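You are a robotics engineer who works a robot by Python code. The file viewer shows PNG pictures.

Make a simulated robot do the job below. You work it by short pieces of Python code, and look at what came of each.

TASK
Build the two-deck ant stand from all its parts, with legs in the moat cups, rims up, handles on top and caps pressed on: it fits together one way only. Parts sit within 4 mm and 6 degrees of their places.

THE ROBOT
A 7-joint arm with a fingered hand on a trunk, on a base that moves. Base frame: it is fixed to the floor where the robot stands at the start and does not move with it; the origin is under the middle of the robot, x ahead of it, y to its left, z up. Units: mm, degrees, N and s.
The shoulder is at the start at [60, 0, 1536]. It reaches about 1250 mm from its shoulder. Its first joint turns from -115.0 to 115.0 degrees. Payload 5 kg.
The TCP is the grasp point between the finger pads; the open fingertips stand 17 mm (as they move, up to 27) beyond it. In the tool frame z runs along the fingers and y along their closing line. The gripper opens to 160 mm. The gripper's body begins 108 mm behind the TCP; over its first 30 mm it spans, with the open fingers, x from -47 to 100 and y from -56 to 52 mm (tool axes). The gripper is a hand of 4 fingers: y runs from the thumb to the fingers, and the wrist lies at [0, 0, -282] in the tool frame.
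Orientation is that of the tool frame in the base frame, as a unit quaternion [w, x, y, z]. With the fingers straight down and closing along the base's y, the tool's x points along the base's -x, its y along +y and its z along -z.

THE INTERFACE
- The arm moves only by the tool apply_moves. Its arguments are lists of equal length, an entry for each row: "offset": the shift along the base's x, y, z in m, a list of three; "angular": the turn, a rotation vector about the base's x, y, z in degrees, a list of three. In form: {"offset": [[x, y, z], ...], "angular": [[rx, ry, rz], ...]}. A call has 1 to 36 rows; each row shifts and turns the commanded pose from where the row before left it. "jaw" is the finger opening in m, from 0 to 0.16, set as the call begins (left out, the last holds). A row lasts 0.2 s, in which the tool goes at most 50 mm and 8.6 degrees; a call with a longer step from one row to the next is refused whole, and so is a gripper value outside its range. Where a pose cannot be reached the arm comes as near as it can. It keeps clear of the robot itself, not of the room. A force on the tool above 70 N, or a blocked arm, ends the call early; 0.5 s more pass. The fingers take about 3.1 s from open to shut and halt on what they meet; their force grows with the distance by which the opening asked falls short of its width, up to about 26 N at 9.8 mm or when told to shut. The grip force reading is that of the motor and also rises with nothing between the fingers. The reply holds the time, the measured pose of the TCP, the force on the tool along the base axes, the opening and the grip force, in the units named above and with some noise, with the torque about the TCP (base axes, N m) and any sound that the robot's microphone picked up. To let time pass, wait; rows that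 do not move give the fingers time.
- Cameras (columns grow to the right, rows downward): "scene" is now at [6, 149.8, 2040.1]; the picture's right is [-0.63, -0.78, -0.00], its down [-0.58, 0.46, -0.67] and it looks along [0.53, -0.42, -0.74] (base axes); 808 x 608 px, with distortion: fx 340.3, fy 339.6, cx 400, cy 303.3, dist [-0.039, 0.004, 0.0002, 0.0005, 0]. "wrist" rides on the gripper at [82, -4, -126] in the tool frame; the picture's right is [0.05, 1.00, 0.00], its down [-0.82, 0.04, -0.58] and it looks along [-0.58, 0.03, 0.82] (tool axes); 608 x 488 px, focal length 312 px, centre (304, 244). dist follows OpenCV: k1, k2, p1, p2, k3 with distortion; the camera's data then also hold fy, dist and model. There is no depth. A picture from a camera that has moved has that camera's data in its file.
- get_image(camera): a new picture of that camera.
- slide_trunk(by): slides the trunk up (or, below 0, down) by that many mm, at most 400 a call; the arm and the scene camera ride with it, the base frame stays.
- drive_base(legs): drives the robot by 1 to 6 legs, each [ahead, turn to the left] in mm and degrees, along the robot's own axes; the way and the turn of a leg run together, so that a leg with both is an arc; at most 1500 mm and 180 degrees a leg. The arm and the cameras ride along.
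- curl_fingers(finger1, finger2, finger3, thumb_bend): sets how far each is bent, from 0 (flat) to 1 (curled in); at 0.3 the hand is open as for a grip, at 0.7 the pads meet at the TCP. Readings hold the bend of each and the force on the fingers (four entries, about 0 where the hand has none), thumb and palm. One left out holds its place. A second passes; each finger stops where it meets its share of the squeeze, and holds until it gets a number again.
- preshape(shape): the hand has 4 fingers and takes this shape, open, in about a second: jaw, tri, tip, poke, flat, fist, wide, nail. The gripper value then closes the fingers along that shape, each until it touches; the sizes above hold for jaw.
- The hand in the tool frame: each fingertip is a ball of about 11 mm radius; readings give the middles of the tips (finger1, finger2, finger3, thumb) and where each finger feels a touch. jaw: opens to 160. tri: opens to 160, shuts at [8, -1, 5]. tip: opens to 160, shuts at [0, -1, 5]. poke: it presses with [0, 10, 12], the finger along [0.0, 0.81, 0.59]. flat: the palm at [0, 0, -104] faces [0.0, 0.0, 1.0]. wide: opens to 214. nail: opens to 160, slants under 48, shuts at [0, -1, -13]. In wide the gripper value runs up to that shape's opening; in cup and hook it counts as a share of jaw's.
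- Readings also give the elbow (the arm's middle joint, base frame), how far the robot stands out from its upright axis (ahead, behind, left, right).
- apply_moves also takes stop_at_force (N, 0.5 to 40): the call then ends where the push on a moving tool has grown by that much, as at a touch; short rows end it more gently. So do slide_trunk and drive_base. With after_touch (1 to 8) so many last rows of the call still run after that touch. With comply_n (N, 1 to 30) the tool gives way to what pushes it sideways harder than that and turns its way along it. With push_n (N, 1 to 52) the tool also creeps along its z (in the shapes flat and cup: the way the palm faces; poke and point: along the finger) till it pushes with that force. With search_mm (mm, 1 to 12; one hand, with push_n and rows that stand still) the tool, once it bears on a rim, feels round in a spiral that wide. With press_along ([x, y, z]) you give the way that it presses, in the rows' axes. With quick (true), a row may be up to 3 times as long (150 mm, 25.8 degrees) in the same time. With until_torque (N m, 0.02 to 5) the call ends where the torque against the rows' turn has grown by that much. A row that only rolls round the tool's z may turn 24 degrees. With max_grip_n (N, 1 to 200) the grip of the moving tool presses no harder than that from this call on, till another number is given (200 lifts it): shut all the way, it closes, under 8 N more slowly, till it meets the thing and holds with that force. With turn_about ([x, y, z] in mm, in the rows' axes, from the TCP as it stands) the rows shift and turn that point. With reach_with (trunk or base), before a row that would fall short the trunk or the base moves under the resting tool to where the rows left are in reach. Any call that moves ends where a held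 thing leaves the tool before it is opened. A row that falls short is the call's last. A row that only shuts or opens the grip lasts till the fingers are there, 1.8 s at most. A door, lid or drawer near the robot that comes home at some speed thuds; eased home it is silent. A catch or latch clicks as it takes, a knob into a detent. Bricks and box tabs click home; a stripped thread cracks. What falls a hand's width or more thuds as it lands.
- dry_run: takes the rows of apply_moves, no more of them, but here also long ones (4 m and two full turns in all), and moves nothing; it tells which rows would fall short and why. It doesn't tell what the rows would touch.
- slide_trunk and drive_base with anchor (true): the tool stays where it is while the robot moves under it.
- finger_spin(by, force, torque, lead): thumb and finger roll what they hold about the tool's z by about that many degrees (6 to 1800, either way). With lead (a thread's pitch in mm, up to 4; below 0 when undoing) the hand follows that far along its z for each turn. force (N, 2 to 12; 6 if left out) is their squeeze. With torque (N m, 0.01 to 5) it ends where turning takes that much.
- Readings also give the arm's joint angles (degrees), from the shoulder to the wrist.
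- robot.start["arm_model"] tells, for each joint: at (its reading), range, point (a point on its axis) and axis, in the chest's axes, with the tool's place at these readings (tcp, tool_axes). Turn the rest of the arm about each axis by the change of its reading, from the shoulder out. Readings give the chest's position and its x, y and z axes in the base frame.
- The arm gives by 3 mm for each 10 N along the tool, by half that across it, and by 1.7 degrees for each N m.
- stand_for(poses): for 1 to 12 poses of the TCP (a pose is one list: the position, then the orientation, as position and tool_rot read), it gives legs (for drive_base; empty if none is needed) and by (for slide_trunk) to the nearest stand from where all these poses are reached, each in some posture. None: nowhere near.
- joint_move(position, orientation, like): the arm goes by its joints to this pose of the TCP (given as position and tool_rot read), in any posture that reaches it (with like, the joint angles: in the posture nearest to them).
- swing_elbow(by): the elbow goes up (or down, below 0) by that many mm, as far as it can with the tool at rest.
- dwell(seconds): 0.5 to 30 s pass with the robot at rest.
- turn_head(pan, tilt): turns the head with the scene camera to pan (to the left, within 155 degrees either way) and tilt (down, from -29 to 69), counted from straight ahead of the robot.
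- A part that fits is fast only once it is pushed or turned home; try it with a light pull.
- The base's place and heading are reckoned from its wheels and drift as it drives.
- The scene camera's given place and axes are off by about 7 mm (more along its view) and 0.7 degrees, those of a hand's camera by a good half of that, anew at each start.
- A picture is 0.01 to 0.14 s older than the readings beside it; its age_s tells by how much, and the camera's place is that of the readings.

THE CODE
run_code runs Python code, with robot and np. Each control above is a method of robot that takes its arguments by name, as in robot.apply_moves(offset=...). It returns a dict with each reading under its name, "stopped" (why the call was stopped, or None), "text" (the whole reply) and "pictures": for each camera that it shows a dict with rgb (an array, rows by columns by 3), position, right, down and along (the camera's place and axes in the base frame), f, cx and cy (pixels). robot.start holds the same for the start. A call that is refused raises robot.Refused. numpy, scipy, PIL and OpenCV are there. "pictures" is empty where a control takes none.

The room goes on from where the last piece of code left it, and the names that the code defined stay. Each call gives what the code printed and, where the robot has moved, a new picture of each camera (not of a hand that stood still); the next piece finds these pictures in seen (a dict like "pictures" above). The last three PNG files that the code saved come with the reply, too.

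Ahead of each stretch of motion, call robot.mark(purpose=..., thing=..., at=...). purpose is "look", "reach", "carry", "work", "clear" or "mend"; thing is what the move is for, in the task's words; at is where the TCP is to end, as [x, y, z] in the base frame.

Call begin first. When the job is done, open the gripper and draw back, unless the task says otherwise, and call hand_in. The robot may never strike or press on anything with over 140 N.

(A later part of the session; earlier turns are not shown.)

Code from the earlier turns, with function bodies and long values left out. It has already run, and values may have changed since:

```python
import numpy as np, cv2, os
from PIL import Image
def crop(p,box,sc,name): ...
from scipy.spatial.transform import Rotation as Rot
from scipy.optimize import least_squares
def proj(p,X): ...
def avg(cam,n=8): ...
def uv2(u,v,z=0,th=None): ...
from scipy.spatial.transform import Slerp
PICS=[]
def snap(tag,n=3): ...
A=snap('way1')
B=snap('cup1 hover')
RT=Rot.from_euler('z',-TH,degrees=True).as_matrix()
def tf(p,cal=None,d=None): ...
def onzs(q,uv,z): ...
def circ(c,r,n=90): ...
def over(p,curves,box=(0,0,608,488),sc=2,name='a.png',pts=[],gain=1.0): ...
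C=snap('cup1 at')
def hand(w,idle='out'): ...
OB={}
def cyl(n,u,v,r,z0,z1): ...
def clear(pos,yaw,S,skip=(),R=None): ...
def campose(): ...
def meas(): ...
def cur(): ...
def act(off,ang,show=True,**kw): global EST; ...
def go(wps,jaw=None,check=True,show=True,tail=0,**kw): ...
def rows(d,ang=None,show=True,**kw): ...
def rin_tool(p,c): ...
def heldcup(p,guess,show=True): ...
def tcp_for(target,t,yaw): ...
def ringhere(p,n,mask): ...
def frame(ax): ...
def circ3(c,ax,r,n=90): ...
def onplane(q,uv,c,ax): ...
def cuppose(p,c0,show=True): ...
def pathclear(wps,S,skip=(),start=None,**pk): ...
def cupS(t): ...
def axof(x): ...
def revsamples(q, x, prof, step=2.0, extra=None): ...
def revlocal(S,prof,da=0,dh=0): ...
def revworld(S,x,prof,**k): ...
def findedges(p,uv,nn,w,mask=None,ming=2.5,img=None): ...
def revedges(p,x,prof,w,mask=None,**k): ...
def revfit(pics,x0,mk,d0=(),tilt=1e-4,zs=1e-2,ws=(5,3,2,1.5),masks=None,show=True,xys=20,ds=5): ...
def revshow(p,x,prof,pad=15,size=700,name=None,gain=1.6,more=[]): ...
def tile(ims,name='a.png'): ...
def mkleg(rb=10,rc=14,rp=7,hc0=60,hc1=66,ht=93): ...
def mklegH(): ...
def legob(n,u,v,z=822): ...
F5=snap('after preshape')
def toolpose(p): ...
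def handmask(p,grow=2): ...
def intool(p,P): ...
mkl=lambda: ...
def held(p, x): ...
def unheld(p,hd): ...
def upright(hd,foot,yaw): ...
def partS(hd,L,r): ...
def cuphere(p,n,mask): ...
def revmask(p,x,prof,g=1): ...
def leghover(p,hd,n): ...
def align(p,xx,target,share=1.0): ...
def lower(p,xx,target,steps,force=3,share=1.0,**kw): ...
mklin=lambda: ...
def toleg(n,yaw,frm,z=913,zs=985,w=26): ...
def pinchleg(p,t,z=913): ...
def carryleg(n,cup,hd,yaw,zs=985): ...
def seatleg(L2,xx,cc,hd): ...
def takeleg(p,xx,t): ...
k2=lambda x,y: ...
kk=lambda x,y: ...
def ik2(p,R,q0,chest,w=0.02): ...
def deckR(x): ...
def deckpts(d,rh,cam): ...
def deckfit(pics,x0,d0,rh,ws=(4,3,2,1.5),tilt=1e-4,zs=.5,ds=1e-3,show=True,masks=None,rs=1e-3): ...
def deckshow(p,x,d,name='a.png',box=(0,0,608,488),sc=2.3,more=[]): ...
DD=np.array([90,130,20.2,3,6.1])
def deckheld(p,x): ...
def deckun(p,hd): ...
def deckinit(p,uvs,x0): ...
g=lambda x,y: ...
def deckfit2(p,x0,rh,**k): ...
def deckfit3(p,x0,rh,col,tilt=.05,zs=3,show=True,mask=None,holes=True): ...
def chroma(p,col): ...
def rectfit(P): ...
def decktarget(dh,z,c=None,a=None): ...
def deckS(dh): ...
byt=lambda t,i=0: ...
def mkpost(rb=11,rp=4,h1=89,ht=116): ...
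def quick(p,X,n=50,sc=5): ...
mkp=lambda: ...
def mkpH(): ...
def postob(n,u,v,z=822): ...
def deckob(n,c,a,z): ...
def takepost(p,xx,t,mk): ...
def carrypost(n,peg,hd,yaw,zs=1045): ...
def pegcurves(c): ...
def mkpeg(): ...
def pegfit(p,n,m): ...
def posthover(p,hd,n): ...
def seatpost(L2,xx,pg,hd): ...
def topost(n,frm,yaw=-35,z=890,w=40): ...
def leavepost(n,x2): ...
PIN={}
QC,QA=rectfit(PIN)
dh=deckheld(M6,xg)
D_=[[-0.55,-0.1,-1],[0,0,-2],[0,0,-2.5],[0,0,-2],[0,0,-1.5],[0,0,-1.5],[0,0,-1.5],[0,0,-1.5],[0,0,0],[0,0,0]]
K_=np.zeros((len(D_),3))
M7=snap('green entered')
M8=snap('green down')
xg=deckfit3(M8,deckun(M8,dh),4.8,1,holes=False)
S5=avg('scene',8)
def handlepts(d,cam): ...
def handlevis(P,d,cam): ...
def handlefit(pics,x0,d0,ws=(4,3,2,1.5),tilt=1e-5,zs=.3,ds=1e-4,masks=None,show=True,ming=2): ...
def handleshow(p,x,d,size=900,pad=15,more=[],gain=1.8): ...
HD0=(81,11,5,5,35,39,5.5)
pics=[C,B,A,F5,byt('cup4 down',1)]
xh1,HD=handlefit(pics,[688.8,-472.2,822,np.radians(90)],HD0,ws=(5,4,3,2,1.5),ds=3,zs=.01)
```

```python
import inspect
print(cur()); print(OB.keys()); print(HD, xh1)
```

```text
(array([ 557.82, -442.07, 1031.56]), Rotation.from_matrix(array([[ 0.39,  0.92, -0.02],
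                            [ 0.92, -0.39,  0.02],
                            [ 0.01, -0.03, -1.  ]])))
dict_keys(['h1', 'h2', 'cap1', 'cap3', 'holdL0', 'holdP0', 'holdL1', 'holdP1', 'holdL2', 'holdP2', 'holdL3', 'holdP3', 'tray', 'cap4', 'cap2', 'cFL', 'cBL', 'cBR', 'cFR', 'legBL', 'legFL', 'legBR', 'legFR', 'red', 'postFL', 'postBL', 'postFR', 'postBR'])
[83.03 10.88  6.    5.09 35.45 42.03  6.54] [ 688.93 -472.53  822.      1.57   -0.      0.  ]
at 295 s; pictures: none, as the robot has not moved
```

```python
s=avg('scene')
q=tf(s); print(proj(q,np.array([[686,-205,1010],[690,-472,860],[930,-545,860],[900,-733,840]])))
from PIL import Image
Image.fromarray(np.clip(s['rgb'],0,255).astype(np.uint8)).resize((1616,1216),Image.BICUBIC).save('s.png')
```

```text
[[412.48 324.26]
 [487.53 339.41]
 [489.92 284.21]
 [537.28 289.36]]
at 295 s; pictures: s.png
```

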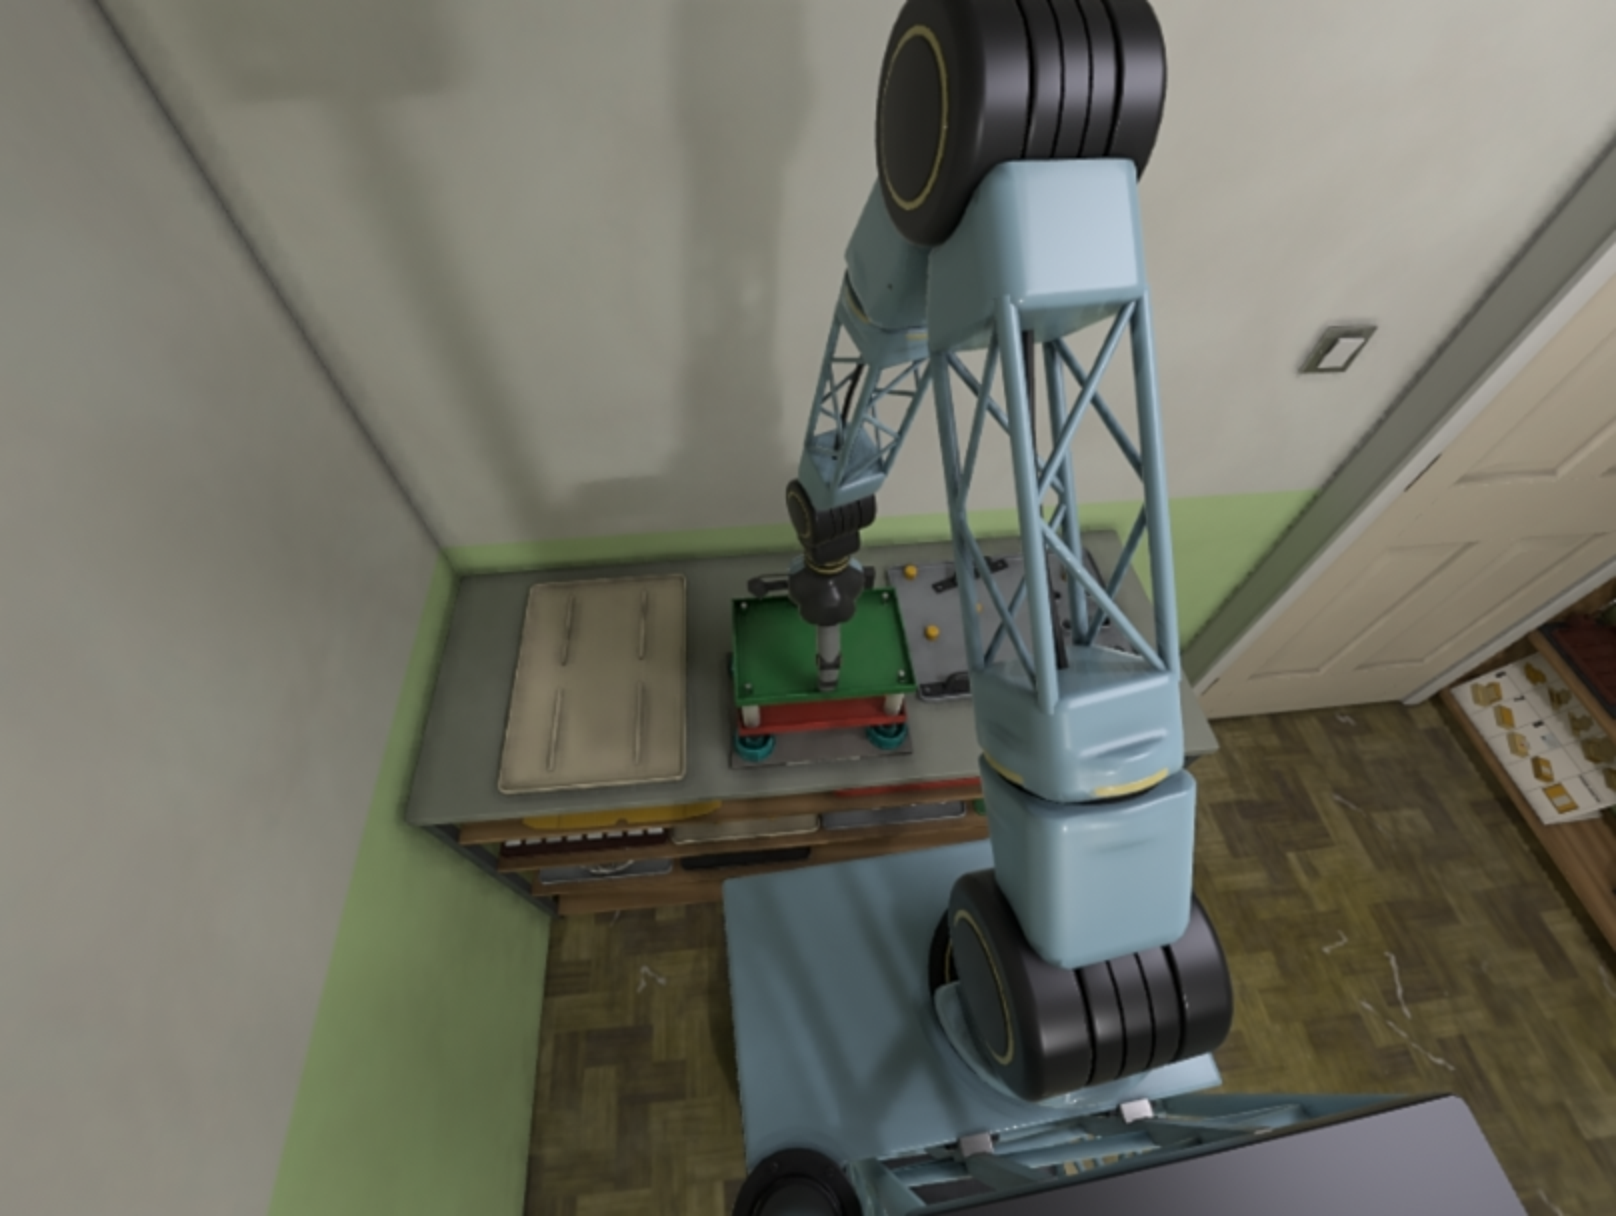

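```python
robot.mark(purpose='clear',thing='upper deck',at=uv2(683,-235,1095).tolist())
r=rows([[0,0,0]],jaw=116)
print(r['text'][:900])
p_rel=snap('green_rel')
```

```text
t 296.1 uvz [ 681.  -206.  1031.1] yaw -91.3 tilt 1.3 F [1.1 0.7 1.9] M [-0.09 -0.24 -0.04] w 126.5 g 14.0 ff [0.0, 0.2, 2.5, 0.0, 1.9, 0.0] stop None
   q [-3.3, 39.4, 5.7, 126.2, -10.8, 15.7, 21.3] tips [[29.6, 71.0, 7.3], [0.2, 71.9, 6.9], [-29.9, 71.3, 5.6], [-0.2, -72.1, 4.5]]
    mean force [0.86, -0.02, 2.14]
    touch [None, None, [-34.2, 76.2, 17.0], [0.5, -84.1, 6.9]]
    joints allow a turn about the tool's z of [220.0, -250.0]
   meas-cmd [ 0.1  0.5 -0.3] [ 0.01 -0.35  0.07]
time_s: 296.1
position: [558.1, -441.2, 1031.1]
tool_rot: [-0.011, 0.833, 0.554, -0.001]
contact_force: [1.3, 0.2, 1.9]
mean force: [0.86, -0.02, 2.14]
moment: [-0.17, -0.19, -0.04]
width: 126.5
grasp_force: 14.0
shape: jaw
bend: [0.4, 0.39, 0.4, 0.38]
finger forces: [0.0, 0.2, 2.5, 0.0, 1.9, 0.0]
fingertips: [[29.6, 71.0, 7.3], [0.2, 71.9, 6.9], [-29.9, 71.3, 5.6], [-0.2, -72.1, 4.5]]
touch: [-, -, [-34.2, 76.2, 17.0], [0.5, -84.1, 6.9]]
joint angles: [-3.3, 39.4, 5.7, 126.2, -10.8, 15.7, 21.3]
elbow: [403.7, -443.0, 1747.9]
joints allow a turn about the tool's z of: [220.0, -250.0]
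trunk travel left (down, up): [-744.0, 246.0]
robot x, y, heading: [9.4, -323.7, -19.5]
stands out: [651.0, 310.0, 350.0, 350.0]
chest position: [8.8, -326.0, 1389.3]
chest axes: [[0.9418, -0.3361, -0.0001], [0.3361, 0.9418, -0.0001], [0.0001, 0.0001, 1.0]]
head pan, tilt: [-8.1, 54.1]
at 296 s; pictures: scene, wrist
```

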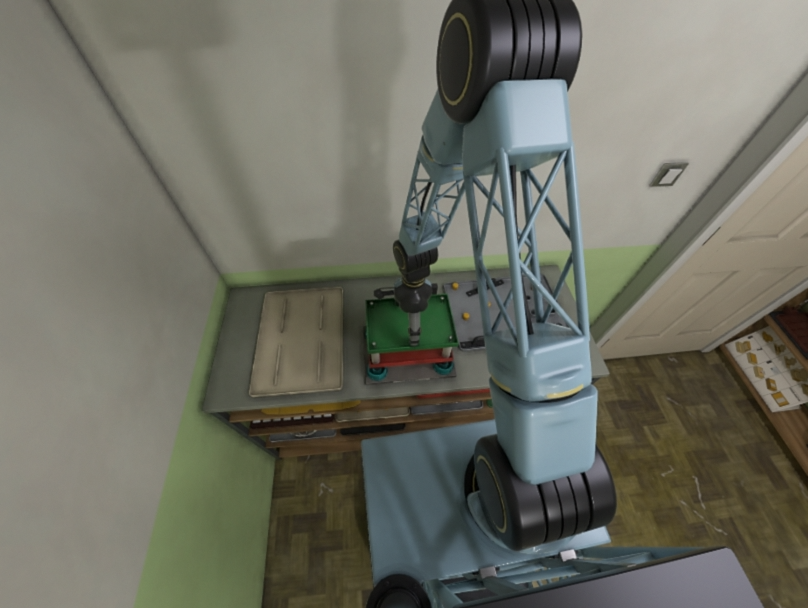

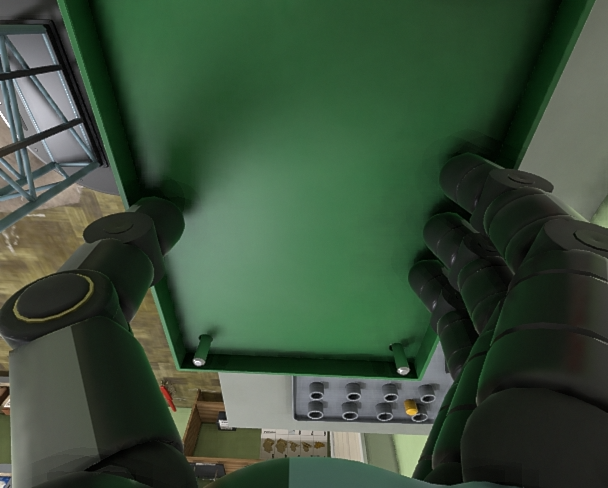

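```python
r=rows([[0,0,0],[0,0,1],[0,0,3],[0,0,8],[0,-2,14],[0,-4,14],[0,-3,6]],jaw=90)
p=snap('green_up')
```

```text
t 296.9 uvz [ 680.9 -205.9 1031.6] yaw -91.3 tilt 0.9 F [0.4 0.1 0.8] M [-0.02 -0.07  0.01] w 102.0 g 13.9 ff [0.2, 0.3, 0.2, 0.0, 0.0, 0.1] stop stopped in row 1: the held thing left the tool; the commanded pose is now the measured one
   q [-3.5, 39.3, 5.5, 126.3, -10.8, 15.6, 21.4] tips [[29.8, 59.6, 7.7], [-0.1, 61.9, 7.2], [-30.1, 57.9, 7.3], [-0.4, -56.2, 5.0]]
    joints allow a turn about the tool's z of [220.0, -250.0]
    stopped in row 1 the held thing left the tool; the commanded pose is now the measured one
at 297 s; pictures: scene, wrist
```

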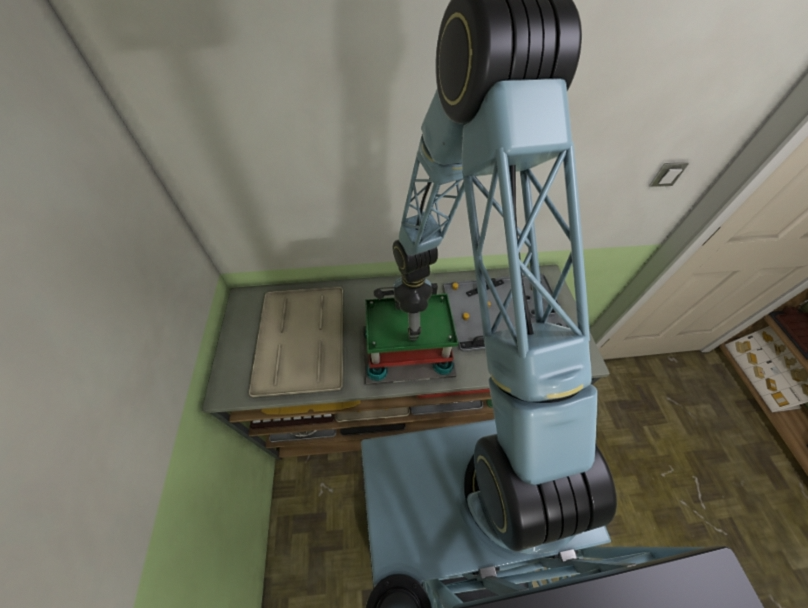

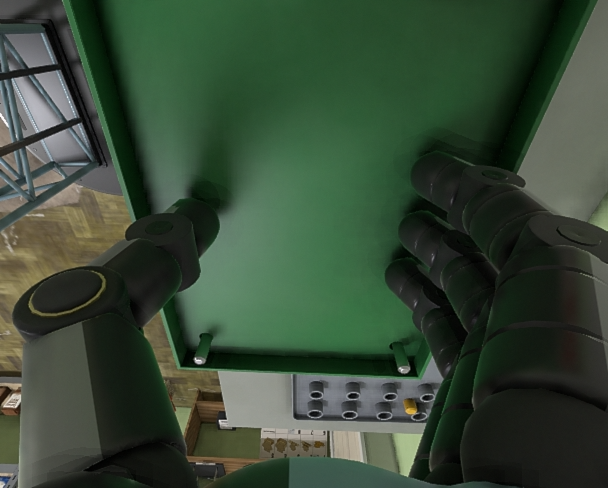

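```python
deckob('green',QC,QA,1004.5)
for k,P in PIN.items(): OB.pop('pin'+k,None); cyl('pin'+k,P[0],P[1],4,1004,1033)
W=[(682,-212,1080,-90.5),(689,-470,1085,-90),(688.9,-472.5,915,-89.8)]
pathclear(W,hand(60,'jaw'),blend=30)
print(clear((688.9,-472.5,869),-89.8,hand(40,'jaw'),skip=('h1',)))
robot.mark(purpose='reach',thing='handle',at=uv2(688.9,-472.5,869).tolist())
W2=[(682,-212,1080,-90.5),(689,-470,1085,-90),(688.9,-472.5,1000,-89.8)]
pathclear(W2,hand(90,'jaw'),blend=30,start=(682,-212,1062,-90.5))
pathclear(W,hand(60,'jaw'),blend=30,start=(682,-212,1062,-90.5))
```

```text
rows 13 clearance (8.7, 'green', [681.0, -207.0, 1036.0])
(17.9, 'tray')
rows 10 clearance (30.4, 'green', [682.0, -213.0, 1065.0])
rows 12 clearance (34.6, 'green', [689.0, -473.0, 915.0])
at 297 s; pictures: none, as the robot has not moved
```

```python
r=go(W,jaw=40,blend=30)
p=snap('h1_above')
x,d=handlefit([p],xh1[:4],HD)
tile([handleshow(p,x,HD,900)])
```

```text
t 300.3 uvz [ 689.8 -474.3  914.2] yaw -89.9 tilt 0.2 F [ 0.2 -0.5  0. ] M [-0.03 -0.01  0.01] w 40.9 g 0.0 ff [0.1, 0.0, 0.1, 0.0, 0.1, 0.0] stop None
   q [23.8, 54.2, 3.0, 118.4, -16.3, 8.1, -4.2] tips [[29.3, 30.9, 6.3], [0.2, 31.5, 5.8], [-30.3, 30.9, 6.3], [0.0, -31.9, 3.7]]
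    joints allow a turn about the tool's z of [260.0, -220.0]
   meas-cmd [ 0.6 -2.3 -0.5] [ 0.11  0.21 -0.1 ]
handle [ 688.7 -474.8  821.7] yaw,rx,ry [90.26 -0.    0.  ] dims [83.  10.9  6.   5.1 35.5 42.   6.5] n [180] med 0.26
at 300 s; pictures: scene, wrist, a.png
```

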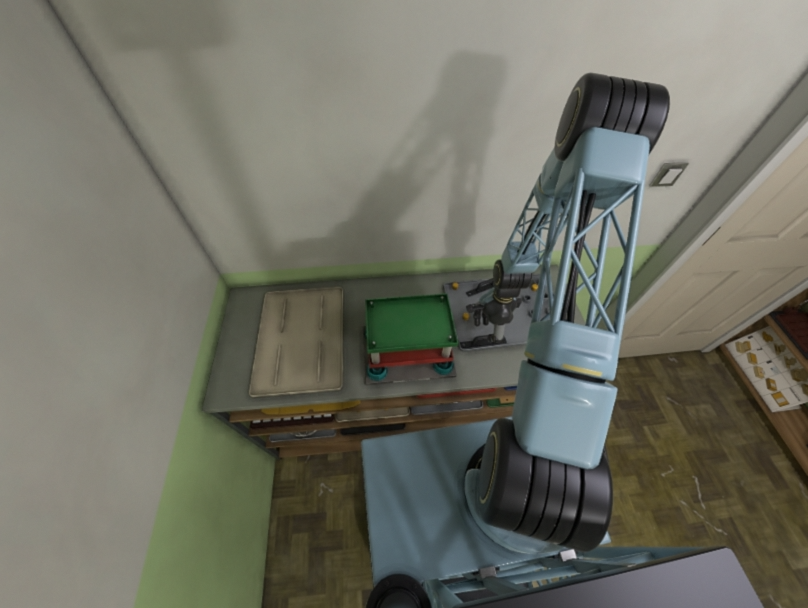

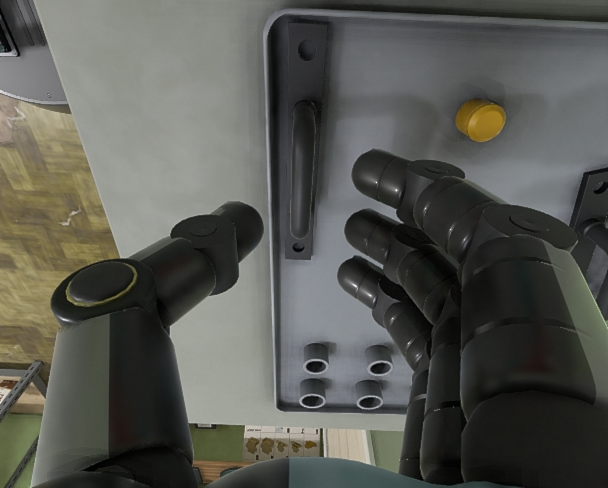

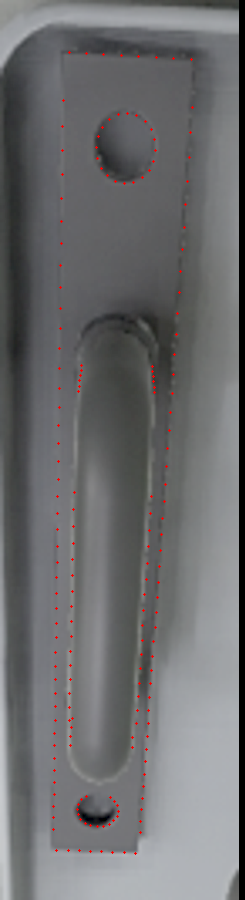

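```python
hd=deckheld(p,x); print(hd[0].round(2))
X,R=toolpose(p)
bar=x[:3]+[0,0,42.0]
want=np.array([0,-0.6,4.5])
D=bar-R@want-X; print('move',D.round(2))
st=np.array([.3,.35,.25,.1]); 
Ds=np.outer(st,D); Ds[:,:2]=np.outer([.6,.4,0,0],D[:2])
r=rows(Ds,[[-0.1,-0.2,0.15],[0,0,0],[0,0,0],[0,0,0]],jaw=24)
p=snap('h1_pre'); x2,_=handlefit([p],x[:4],HD); print(deckheld(p,x2)[0].round(2))
tile([handleshow(p,x2,HD,900)])
```

```text
[ 0.42 -0.16 93.17]
move [  0.09   0.57 -46.67]
t 301.5 uvz [ 690.1 -471.9  868. ] yaw -89.9 tilt 0.3 F [-0.4 -0.8 -0.7] M [-0.    0.03 -0.01] w 26.7 g 5.0 ff [0.1, 0.0, 0.0, 0.0, 0.0, 0.0] stop None
   q [22.6, 59.6, 1.8, 115.8, -16.1, 5.0, -3.9] tips [[30.3, 21.6, 6.7], [0.6, 22.1, 6.7], [-29.7, 22.3, 6.3], [-0.1, -24.5, 3.1]]
    joints allow a turn about the tool's z of [260.0, -220.0]
   meas-cmd [ 0.8  1.  -0.6] [ 0.28  0.18 -0.22]
handle [ 689.2 -473.4  820.6] yaw,rx,ry [90.36 -0.    0.  ] dims [83.  10.9  6.   5.1 35.5 42.   6.5] n [167] med 0.27
[-1.25 -0.8  46.4 ]
at 301 s; pictures: scene, wrist, a.png
```

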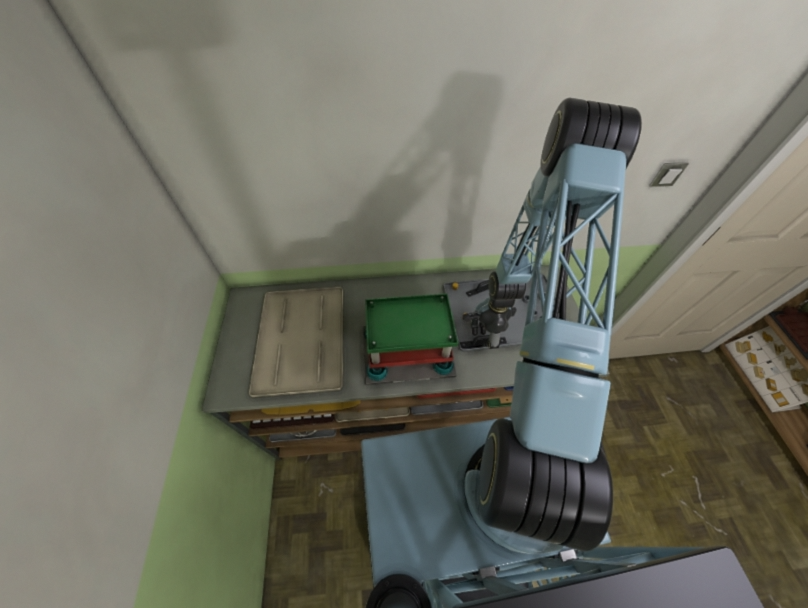

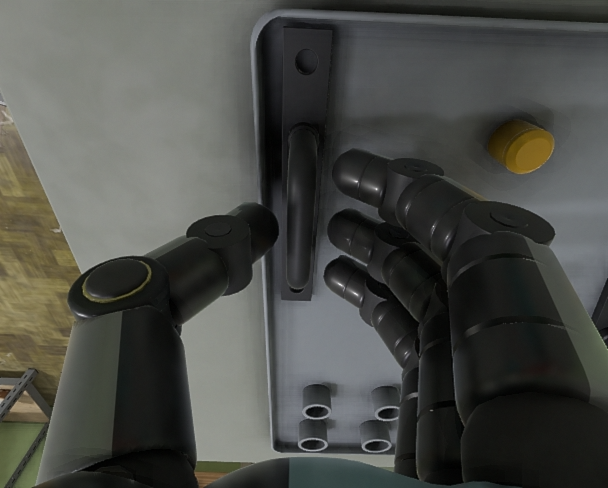

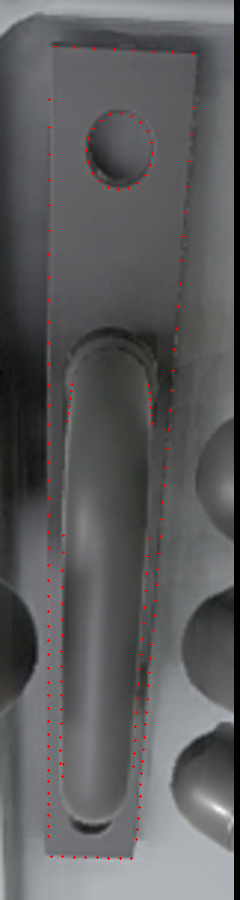

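```python
c=[]
for i,pp in enumerate(PICS):
    q=tf(pp)
    for nm,C,ax in(('h1',np.array([689,-473.5,848.]),np.array([0,1.,0])),('h2',np.array([928,-545,848.]),np.array([-.297,.955,0]))):
        v=C-q['position']; D=np.linalg.norm(v)
        if v@q['along']<50: continue
        uv=proj(q,C[None])[0]
        if not(60<uv[0]<550 and 40<uv[1]<440): continue
        if handmask(pp,2)[int(uv[1]),int(uv[0])]==handmask(pp,2)[470,50]: continue
        n=np.cross(ax,[0,0,1.]); c.append((abs(v@n)/D/D*1000,i,nm,uv.round(0),D.round(0),pp['tag']))
c.sort(key=lambda t:-t[0]); 
for t in c[:8]: print(t)
ims=[]
for t in c[:4]:
    u0,v0=t[3].astype(int); b=(max(u0-90,0),max(v0-70,0),min(u0+90,608),min(v0+70,488))
    ims.append(over(PICS[t[1]],[],box=b,sc=2.5,name=None,gain=1.8))
tile(ims)
```

```text
(np.float64(1.3033393923449526), 49, 'h1', array([244., 330.]), np.float64(328.0), 'leg down')
(np.float64(1.2952458890268563), 28, 'h2', array([343., 377.]), np.float64(361.0), 'leg0 held')
(np.float64(1.2920340171551783), 27, 'h2', array([343., 377.]), np.float64(361.0), 'leg0 at')
(np.float64(1.172476066563393), 48, 'h1', array([247., 308.]), np.float64(349.0), 'leg hover4')
(np.float64(1.1547781588347046), 47, 'h1', array([241., 308.]), np.float64(349.0), 'leg hover3')
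(np.float64(1.1540167417995064), 45, 'h1', array([241., 307.]), np.float64(348.0), 'leg hover2')
(np.float64(1.1536620110886282), 46, 'h1', array([241., 307.]), np.float64(349.0), 'leg down')
(np.float64(1.0989806397557937), 44, 'h1', array([252., 307.]), np.float64(350.0), 'cFR leg hover')
at 301 s; pictures: a.png
```

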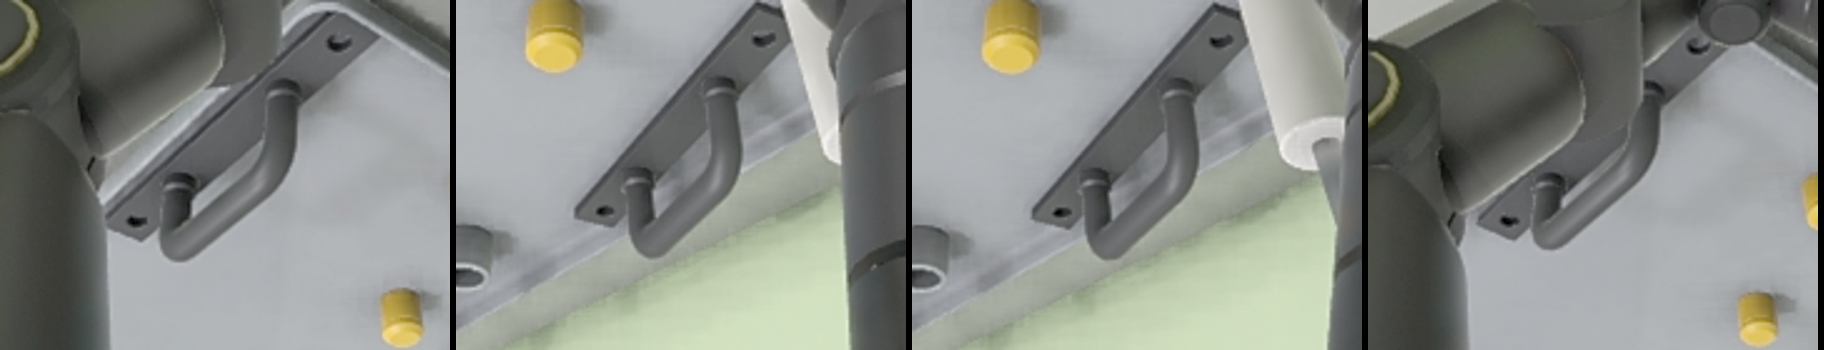

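```python
r=rows([[0,0,0]]*6,jaw=0,max_grip_n=14)
p=snap('h1_grip'); x3,_=handlefit([p],x2[:4],HD,tilt=.05,zs=2); hd=deckheld(p,x3); print(hd[0].round(2))
tile([handleshow(p,x3,HD,900)])
```

```text
t 303.4 uvz [ 689.9 -472.1  868.2] yaw -89.9 tilt 0.3 F [-0.2  0.   0.7] M [0.01 0.   0.01] w 9.3 g 13.9 ff [4.3, 4.1, 4.0, 0.1, 12.3, 0.0] stop None
   q [22.6, 59.6, 1.8, 115.9, -16.1, 5.0, -3.9] tips [[29.8, 13.4, 6.3], [0.5, 13.8, 6.2], [-29.8, 14.2, 6.1], [-0.5, -17.0, 3.0]]
    mean force [0.07, 0.01, 0.16]
    touch [[29.3, 4.7, 5.4], [-0.8, 6.5, 2.8], [-31.4, 5.7, 5.0], [0.3, -6.8, 1.8]]
    joints allow a turn about the tool's z of [260.0, -220.0]
   meas-cmd [ 0.3  0.3 -0.1] [ 0.14  0.07 -0.11]
handle [ 688.  -473.4  821.8] yaw,rx,ry [89.58 -0.31  2.4 ] dims [83.  10.9  6.   5.1 35.5 42.   6.5] n [89] med 0.21
[-1.15 -1.96 45.44]
at 303 s; pictures: scene, wrist, a.png
```

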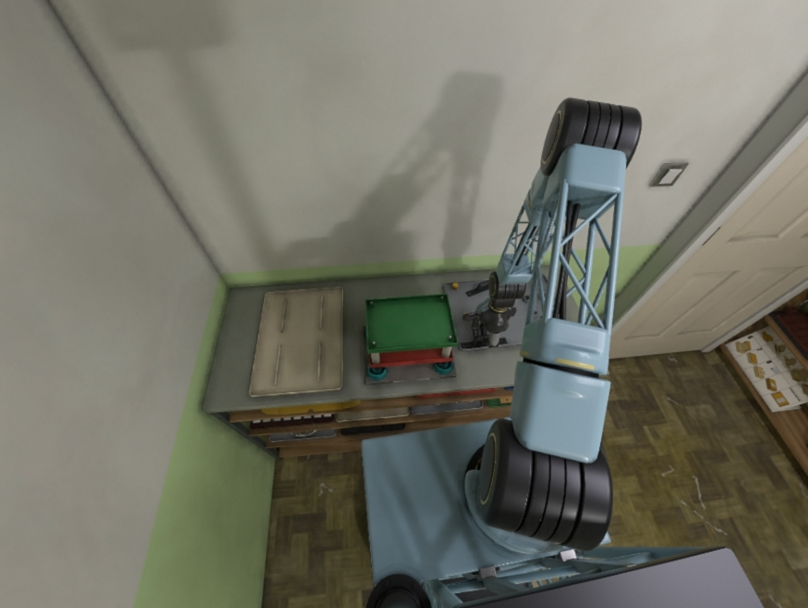

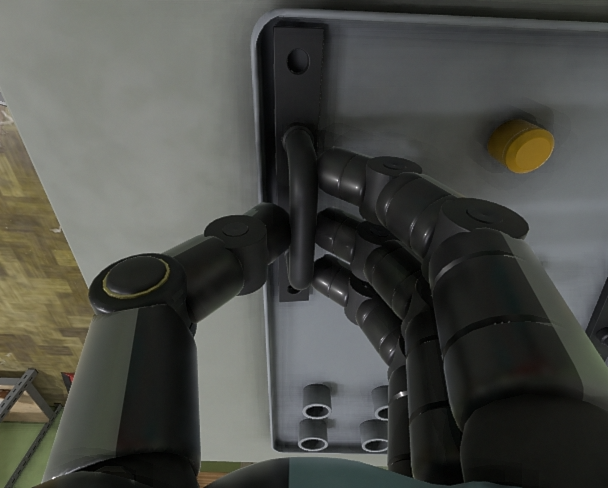

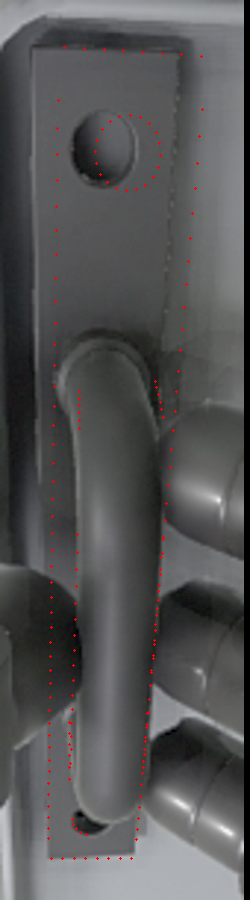

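```python
x0=x2.copy(); x0[0]-=4.5; x0[2]+=1.2; x0[5]=np.radians(5)
x3,_=handlefit([p],x0,HD,tilt=.05,zs=2); hd=deckheld(p,x3); print(hd[0].round(2))
tile([handleshow(p,x3,HD,900)])
```

```text
handle [ 685.5 -473.5  821.3] yaw,rx,ry [91.11 -0.51  6.4 ] dims [83.  10.9  6.   5.1 35.5 42.   6.5] n [123] med 0.19
[-1.18 -4.44 45.9 ]
at 303 s; pictures: a.png
```

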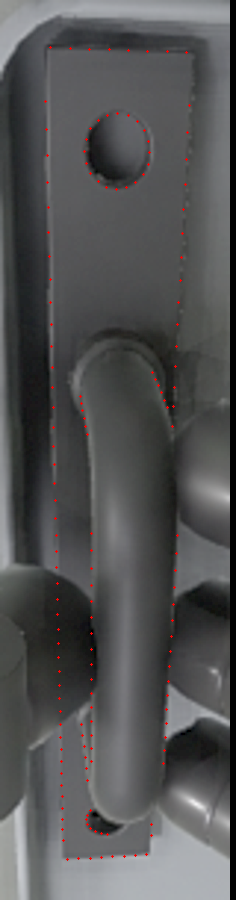

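```python
OB.pop('h1',None)
robot.mark(purpose='carry',thing='handle',at=uv2(689,-95,1058).tolist())
r=rows([[0.5,0,4],[1,0,9],[1,0,15],[0,0,15],[0,0,8]])
p=snap('h1_lift'); x4,_=handlefit([p],deckun(p,hd),HD,tilt=.05,zs=2); hd=deckheld(p,x4); print(hd[0].round(2))
tile([handleshow(p,x4,HD,900)])
```

```text
t 305.0 uvz [ 693.4 -471.7  918.8] yaw -89.9 tilt 0.3 F [ 0.2 -0.  -0.8] M [-0.02  0.02 -0.03] w 9.2 g 13.9 ff [4.3, 4.0, 3.9, 0.1, 12.1, 0.0] stop None
   q [23.6, 53.6, 3.1, 118.3, -15.9, 8.5, -4.3] tips [[29.8, 13.4, 6.3], [0.5, 13.8, 6.2], [-30.3, 15.0, 6.3], [-0.5, -17.0, 3.0]]
    touch [[29.8, 5.2, 4.4], [-0.7, 6.4, 4.2], [-31.0, 6.4, 4.5], [-0.1, -6.9, 1.7]]
    joints allow a turn about the tool's z of [260.0, -220.0]
   meas-cmd [0.4 0.2 0.3] [ 0.04  0.08 -0.03]
handle [ 687.2 -473.4  873.5] yaw,rx,ry [91.09 -0.6   6.78] dims [83.  10.9  6.   5.1 35.5 42.   6.5] n [125] med 0.13
[-0.8  -4.7  45.85]
at 305 s; pictures: scene, wrist, a.png
```

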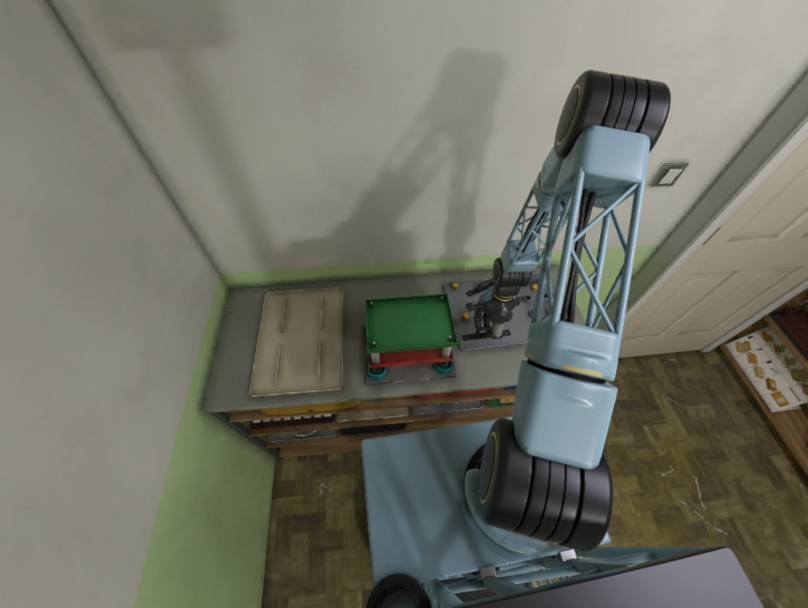

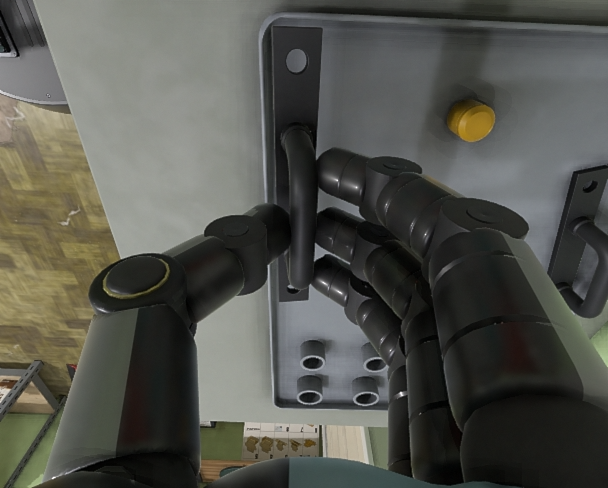

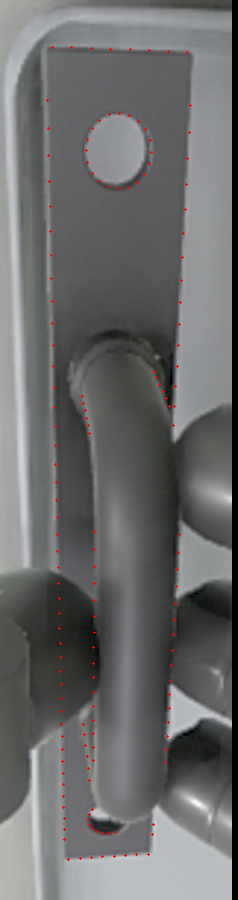

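```python
def hpose(hd,c,z,yaw):
    M=deckR(np.r_[0,0,0,yaw,0,0]); R=M@hd[1].T; X=np.r_[c,z]-R@hd[0]
    return (*X,Rot.from_matrix(RT.T@R))
def handleS(hd):
    P=[(x_,y_,3,4) for x_ in np.linspace(-80,80,21) for y_ in(-7,7)]
    return np.array([(*(hd[0]+hd[1]@np.array(p_[:3])),p_[3]) for p_ in P])
cL=(np.array(PIN['FL'][:2])+np.array(PIN['BL'][:2]))/2
T=hpose(hd,cL,1046,np.pi+QA); print(np.round(T[:3],1), (RT@T[3].as_matrix()).round(2))
R0=cur()[1]; sl=Slerp([0,1],Rot.concatenate([R0,T[3]]))
W=[(693,-470,1125,sl(.35)),(T[0],T[1]-20,1122,T[3]),T]
S=np.vstack([hand(13,'jaw'),handleS(hd)])
pathclear(W,S,blend=40)
```

```text
[ 688.9  -95.8 1092.1] [[-1.    0.04 -0.01]
 [ 0.04  0.99  0.12]
 [ 0.01  0.12 -0.99]]
rows 15 clearance (12.2, 'pinFL', [689.0, -96.0, 1092.0])
at 305 s; pictures: none, as the robot has not moved
```

```python
r=go(W,blend=40)
p=snap('h1_hover'); x4,_=handlefit([p],deckun(p,hd),HD,tilt=.05,zs=2); hd=deckheld(p,x4); print(hd[0].round(2))
tile([handleshow(p,x4,HD,1000,pad=40,more=[circ((*PIN[k][:2],1032),4) if False else np.array([[*PIN[k][:2],1032.]]) for k in('FL','BL')])])
```

```text
t 308.5 uvz [ 688.8  -95.4 1090.9] yaw -2.2 tilt 6.8 F [ 1.  -0.6 -0.5] M [-0.03 -0.    0.05] w 9.2 g 14.3 ff [4.1, 4.1, 4.0, 0.1, 11.9, 0.0] stop None
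   q [12.5, 39.4, 34.9, 123.7, -36.5, 25.1, -36.8] tips [[29.8, 13.4, 6.3], [-0.8, 12.8, 5.9], [-29.8, 13.8, 5.8], [-0.5, -17.0, 3.0]]
    touch [[29.4, 5.0, 4.9], [0.3, 4.7, 2.7], [-31.2, 5.3, 5.3], [0.0, -7.6, 1.7]]
    joints allow a turn about the tool's z of [300.0, -160.0]
   meas-cmd [-0.5 -0.9 -0.8] [ 0.08 -0.17  0.15]
handle [ 688.2  -97.5 1046.6] yaw,rx,ry [178.55   0.01   0.06] dims [83.  10.9  6.   5.1 35.5 42.   6.5] n [124] med 0.14
[-0.8  -4.82 44.86]
at 308 s; pictures: scene, wrist, a.png
```

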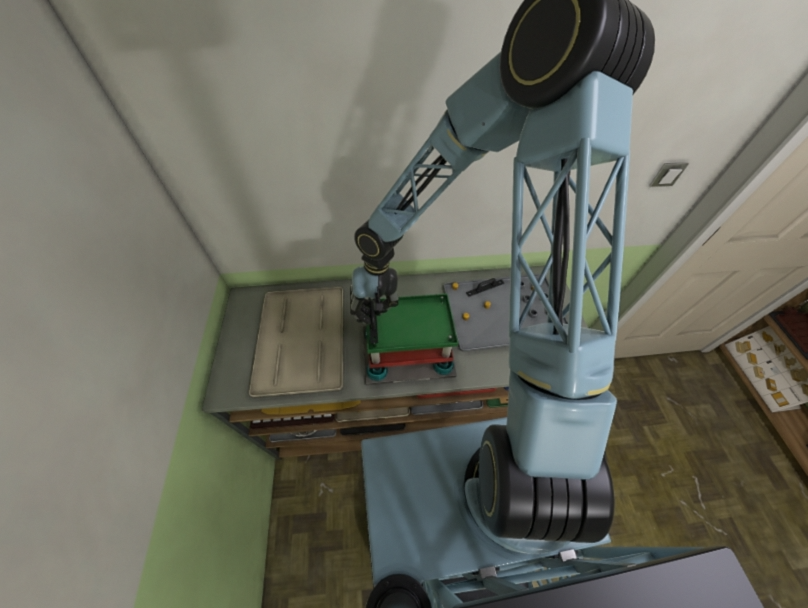

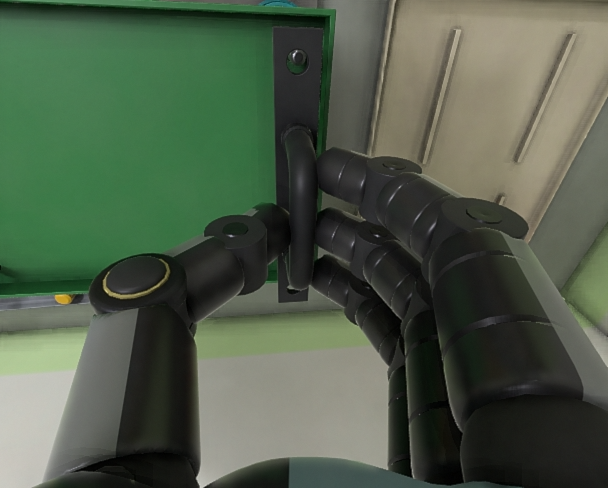

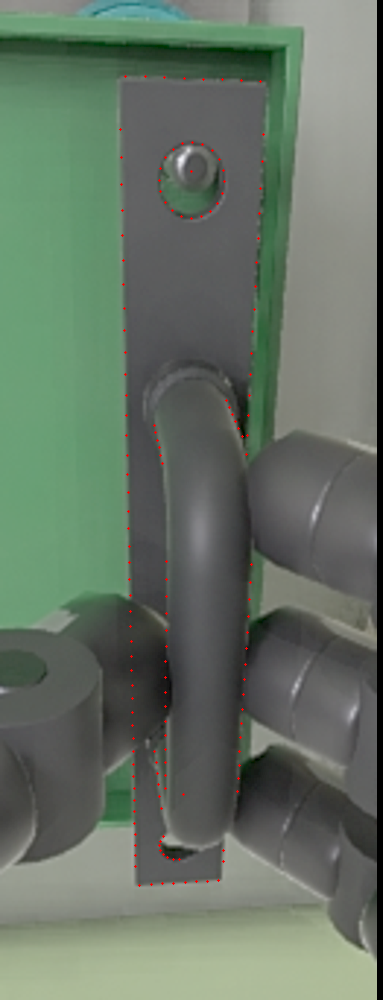

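```python
def handlemask(p,x,pad=3):
    q=tf(p); m=np.zeros(p['rgb'].shape[:2],np.uint8)
    for P in ([(sx*84,sy*12,z) for sx in(-1,1) for sy in(-1,1) for z in(0,6)],[(sx*43,sy*7,z) for sx in(-1,1) for sy in(-1,1) for z in(0,49)]):
        uv=proj(q,x[:3]+np.array(P,float)@deckR(x).T); cv2.fillConvexPoly(m,cv2.convexHull(uv.round().astype(np.int32)),1)
    return cv2.dilate(m,np.ones((2*pad+1,)*2,np.uint8))>0
print(DD)
xd=deckfit3(p,np.r_[QC,1004.5,QA,0,0],4.8,1,tilt=.003,zs=1,mask=handmask(p,3)|handlemask(p,x4,1),holes=False)
im=over(p,[circ((*PIN['FL'][:2],1032),2.2,24),circ((*PIN['FL'][:2],1030),4,24)],box=(272,35,322,85),sc=16,name=None,gain=1.6)
tile([im,deckshow(p,xd,4.8) if False else im[:,:10]])
```

```text
[ 90.  130.   20.2   3.    6.1]
deck [ 684.  -206.  1004.6] yaw,rx,ry [-1.64 -0.02 -0.  ] n 70 med 0.11
at 308 s; pictures: a.png
```

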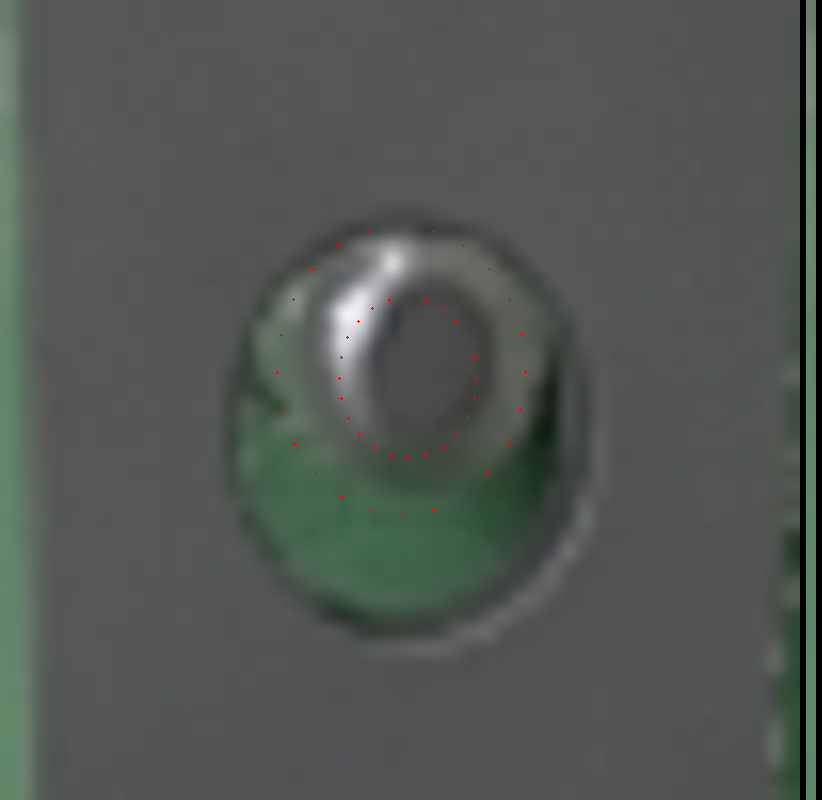

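```python
q=tf(p); pt=onzs(q,[(298.44,56.75)],1032.5)[0]; print(pt.round(2))
dh=[xd[:3]+deckR(xd)@np.array([a,110,6.]) for a in(-70,70)]; print(np.round(dh,1))
hh=[x4[:3]+deckR(x4)@np.array([a,0,0.]) for a in(70,-70)]; print(np.round(hh,1))
print({k:np.round(v,1) for k,v in PIN.items()})
```

```text
[ 617.93  -93.05 1032.5 ]
[[ 617.2  -94.  1010.6]
 [ 757.2  -98.  1010.6]]
[[ 618.2  -95.7 1046.7]
 [ 758.2  -99.3 1046.5]]
{'FL': array([ 618.6,  -93.7, 1029.9]), 'BL': array([ 759.6,  -96.6, 1029.9]), 'FR': array([ 612.9, -314. , 1029.9]), 'BR': array([ 753.8, -317.2, 1029.9])}
at 308 s; pictures: none, as the robot has not moved
```

```python
D=[[-0.35,2.3,-4],[0,0,-5],[0,0,-4],[0,0,-3],[0,0,-3],[0,0,-4],[0,0,-5],[0,0,-4],[0,0,-3],[0,0,-2],[0,0,-2]]
A=np.zeros((len(D),3)); A[0,2]=-0.2
r=rows(D,A,stop_at_force=3)
p=snap('h1_down'); x5,_=handlefit([p],deckun(p,hd),HD,tilt=.05,zs=2); print(deckheld(p,x5)[0].round(2))
tile([handleshow(p,x5,HD,1000,pad=40)])
```

```text
t 311.5 uvz [ 689.2  -93.4 1053.4] yaw -2.1 tilt 6.9 F [-1.2  0.2  0.8] M [0.02 0.01 0.  ] w 9.3 g 14.2 ff [4.4, 4.3, 4.3, 0.0, 12.4, 0.0] stop stopped in row 11: the force on the tool changed by as much as was asked; the commanded pose now lies on the row's line, as far along as the tool got
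   q [8.6, 42.6, 30.4, 123.2, -39.3, 21.2, -34.4] tips [[29.8, 13.4, 6.3], [-0.8, 12.8, 5.9], [-29.8, 13.8, 5.8], [-0.5, -17.0, 3.0]]
    touch [[30.0, 5.2, 4.8], [-0.5, 4.8, 2.8], [-31.2, 6.7, 4.3], [0.6, -6.5, 2.2]]
    joints allow a turn about the tool's z of [300.0, -160.0]
    stopped in row 11 the force on the tool changed by as much as was asked; the commanded pose now lies on the row's line, as far along as the tool got
handle [ 690.8  -94.4 1010.4] yaw,rx,ry [178.61  -0.12   0.17] dims [83.  10.9  6.   5.1 35.5 42.   6.5] n [122] med 0.24
[-1.06 -4.97 44.51]
at 311 s; pictures: scene, wrist, a.png
```

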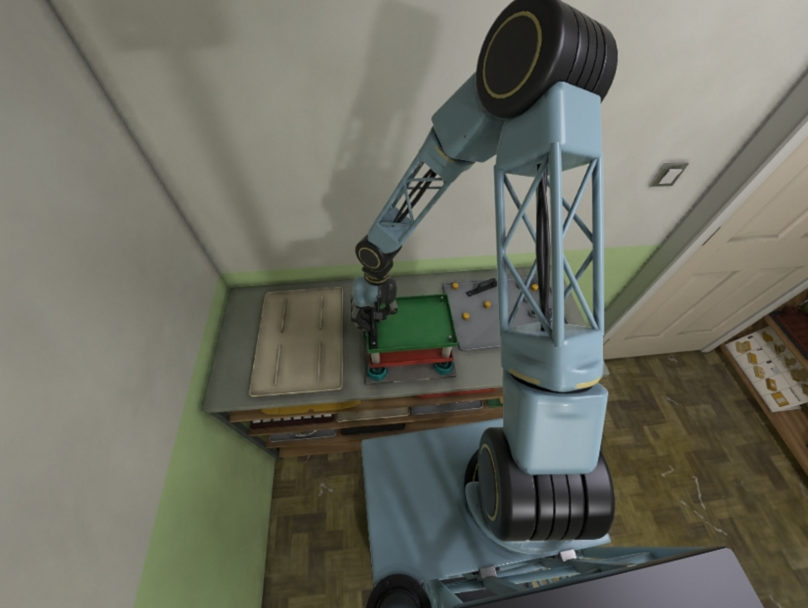

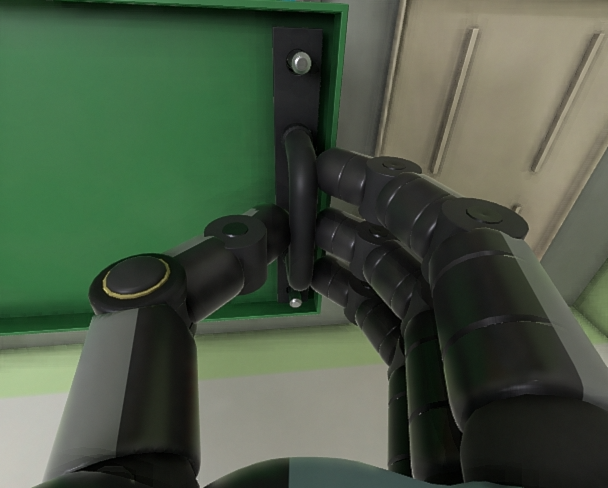

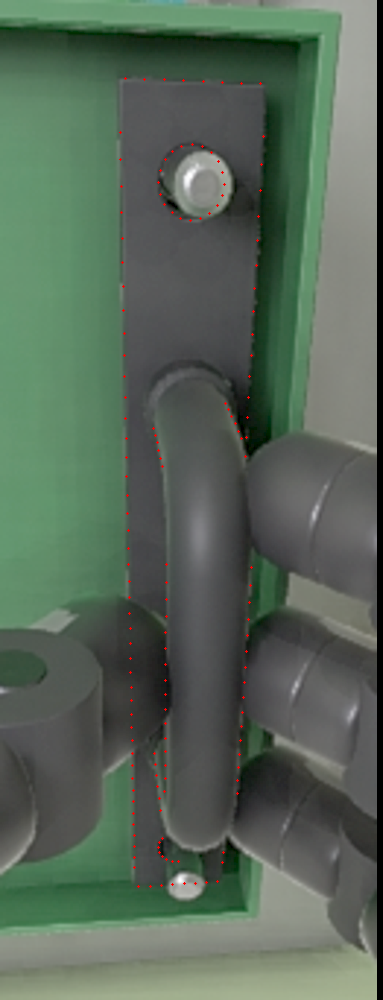

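```python
def handleob(n,x):
    OB.pop(n,None); R=deckR(x)
    for a in np.linspace(-76,76,17): c=x[:3]+R@[a,0,0]; cyl(n,c[0],c[1],12,x[2],x[2]+6)
    for a in np.linspace(-35.5,35.5,9): c=x[:3]+R@[a,0,0]; cyl(n,c[0],c[1],7,x[2],x[2]+49)
handleob('hL',np.r_[689,-95.2,1010.5,QA,0,0])
x0=np.r_[928,-545,822,np.arctan2(135,-42)]
xa,_=handlefit([PICS[28]],x0,HD,ws=(5,4,3,2,1.5))
xb,_=handlefit([byt('h1_lift',0) if False else [pp for pp in PICS if pp['tag']=='h1_lift'][0]],xa[:4],HD,ws=(4,3,2,1.5))
pl=[pp for pp in PICS if pp['tag']=='h1_lift'][0]
tile([handleshow(PICS[28],xa,HD,700),handleshow(pl,xb,HD,700)])
```

```text
handle [ 927.4 -545.2  822. ] yaw,rx,ry [106.96   0.     0.  ] dims [83.  10.9  6.   5.1 35.5 42.   6.5] n [180] med 0.21
handle [ 927.3 -545.1  822.1] yaw,rx,ry [106.92  -0.     0.  ] dims [83.  10.9  6.   5.1 35.5 42.   6.5] n [122] med 0.2
at 311 s; pictures: a.png
```

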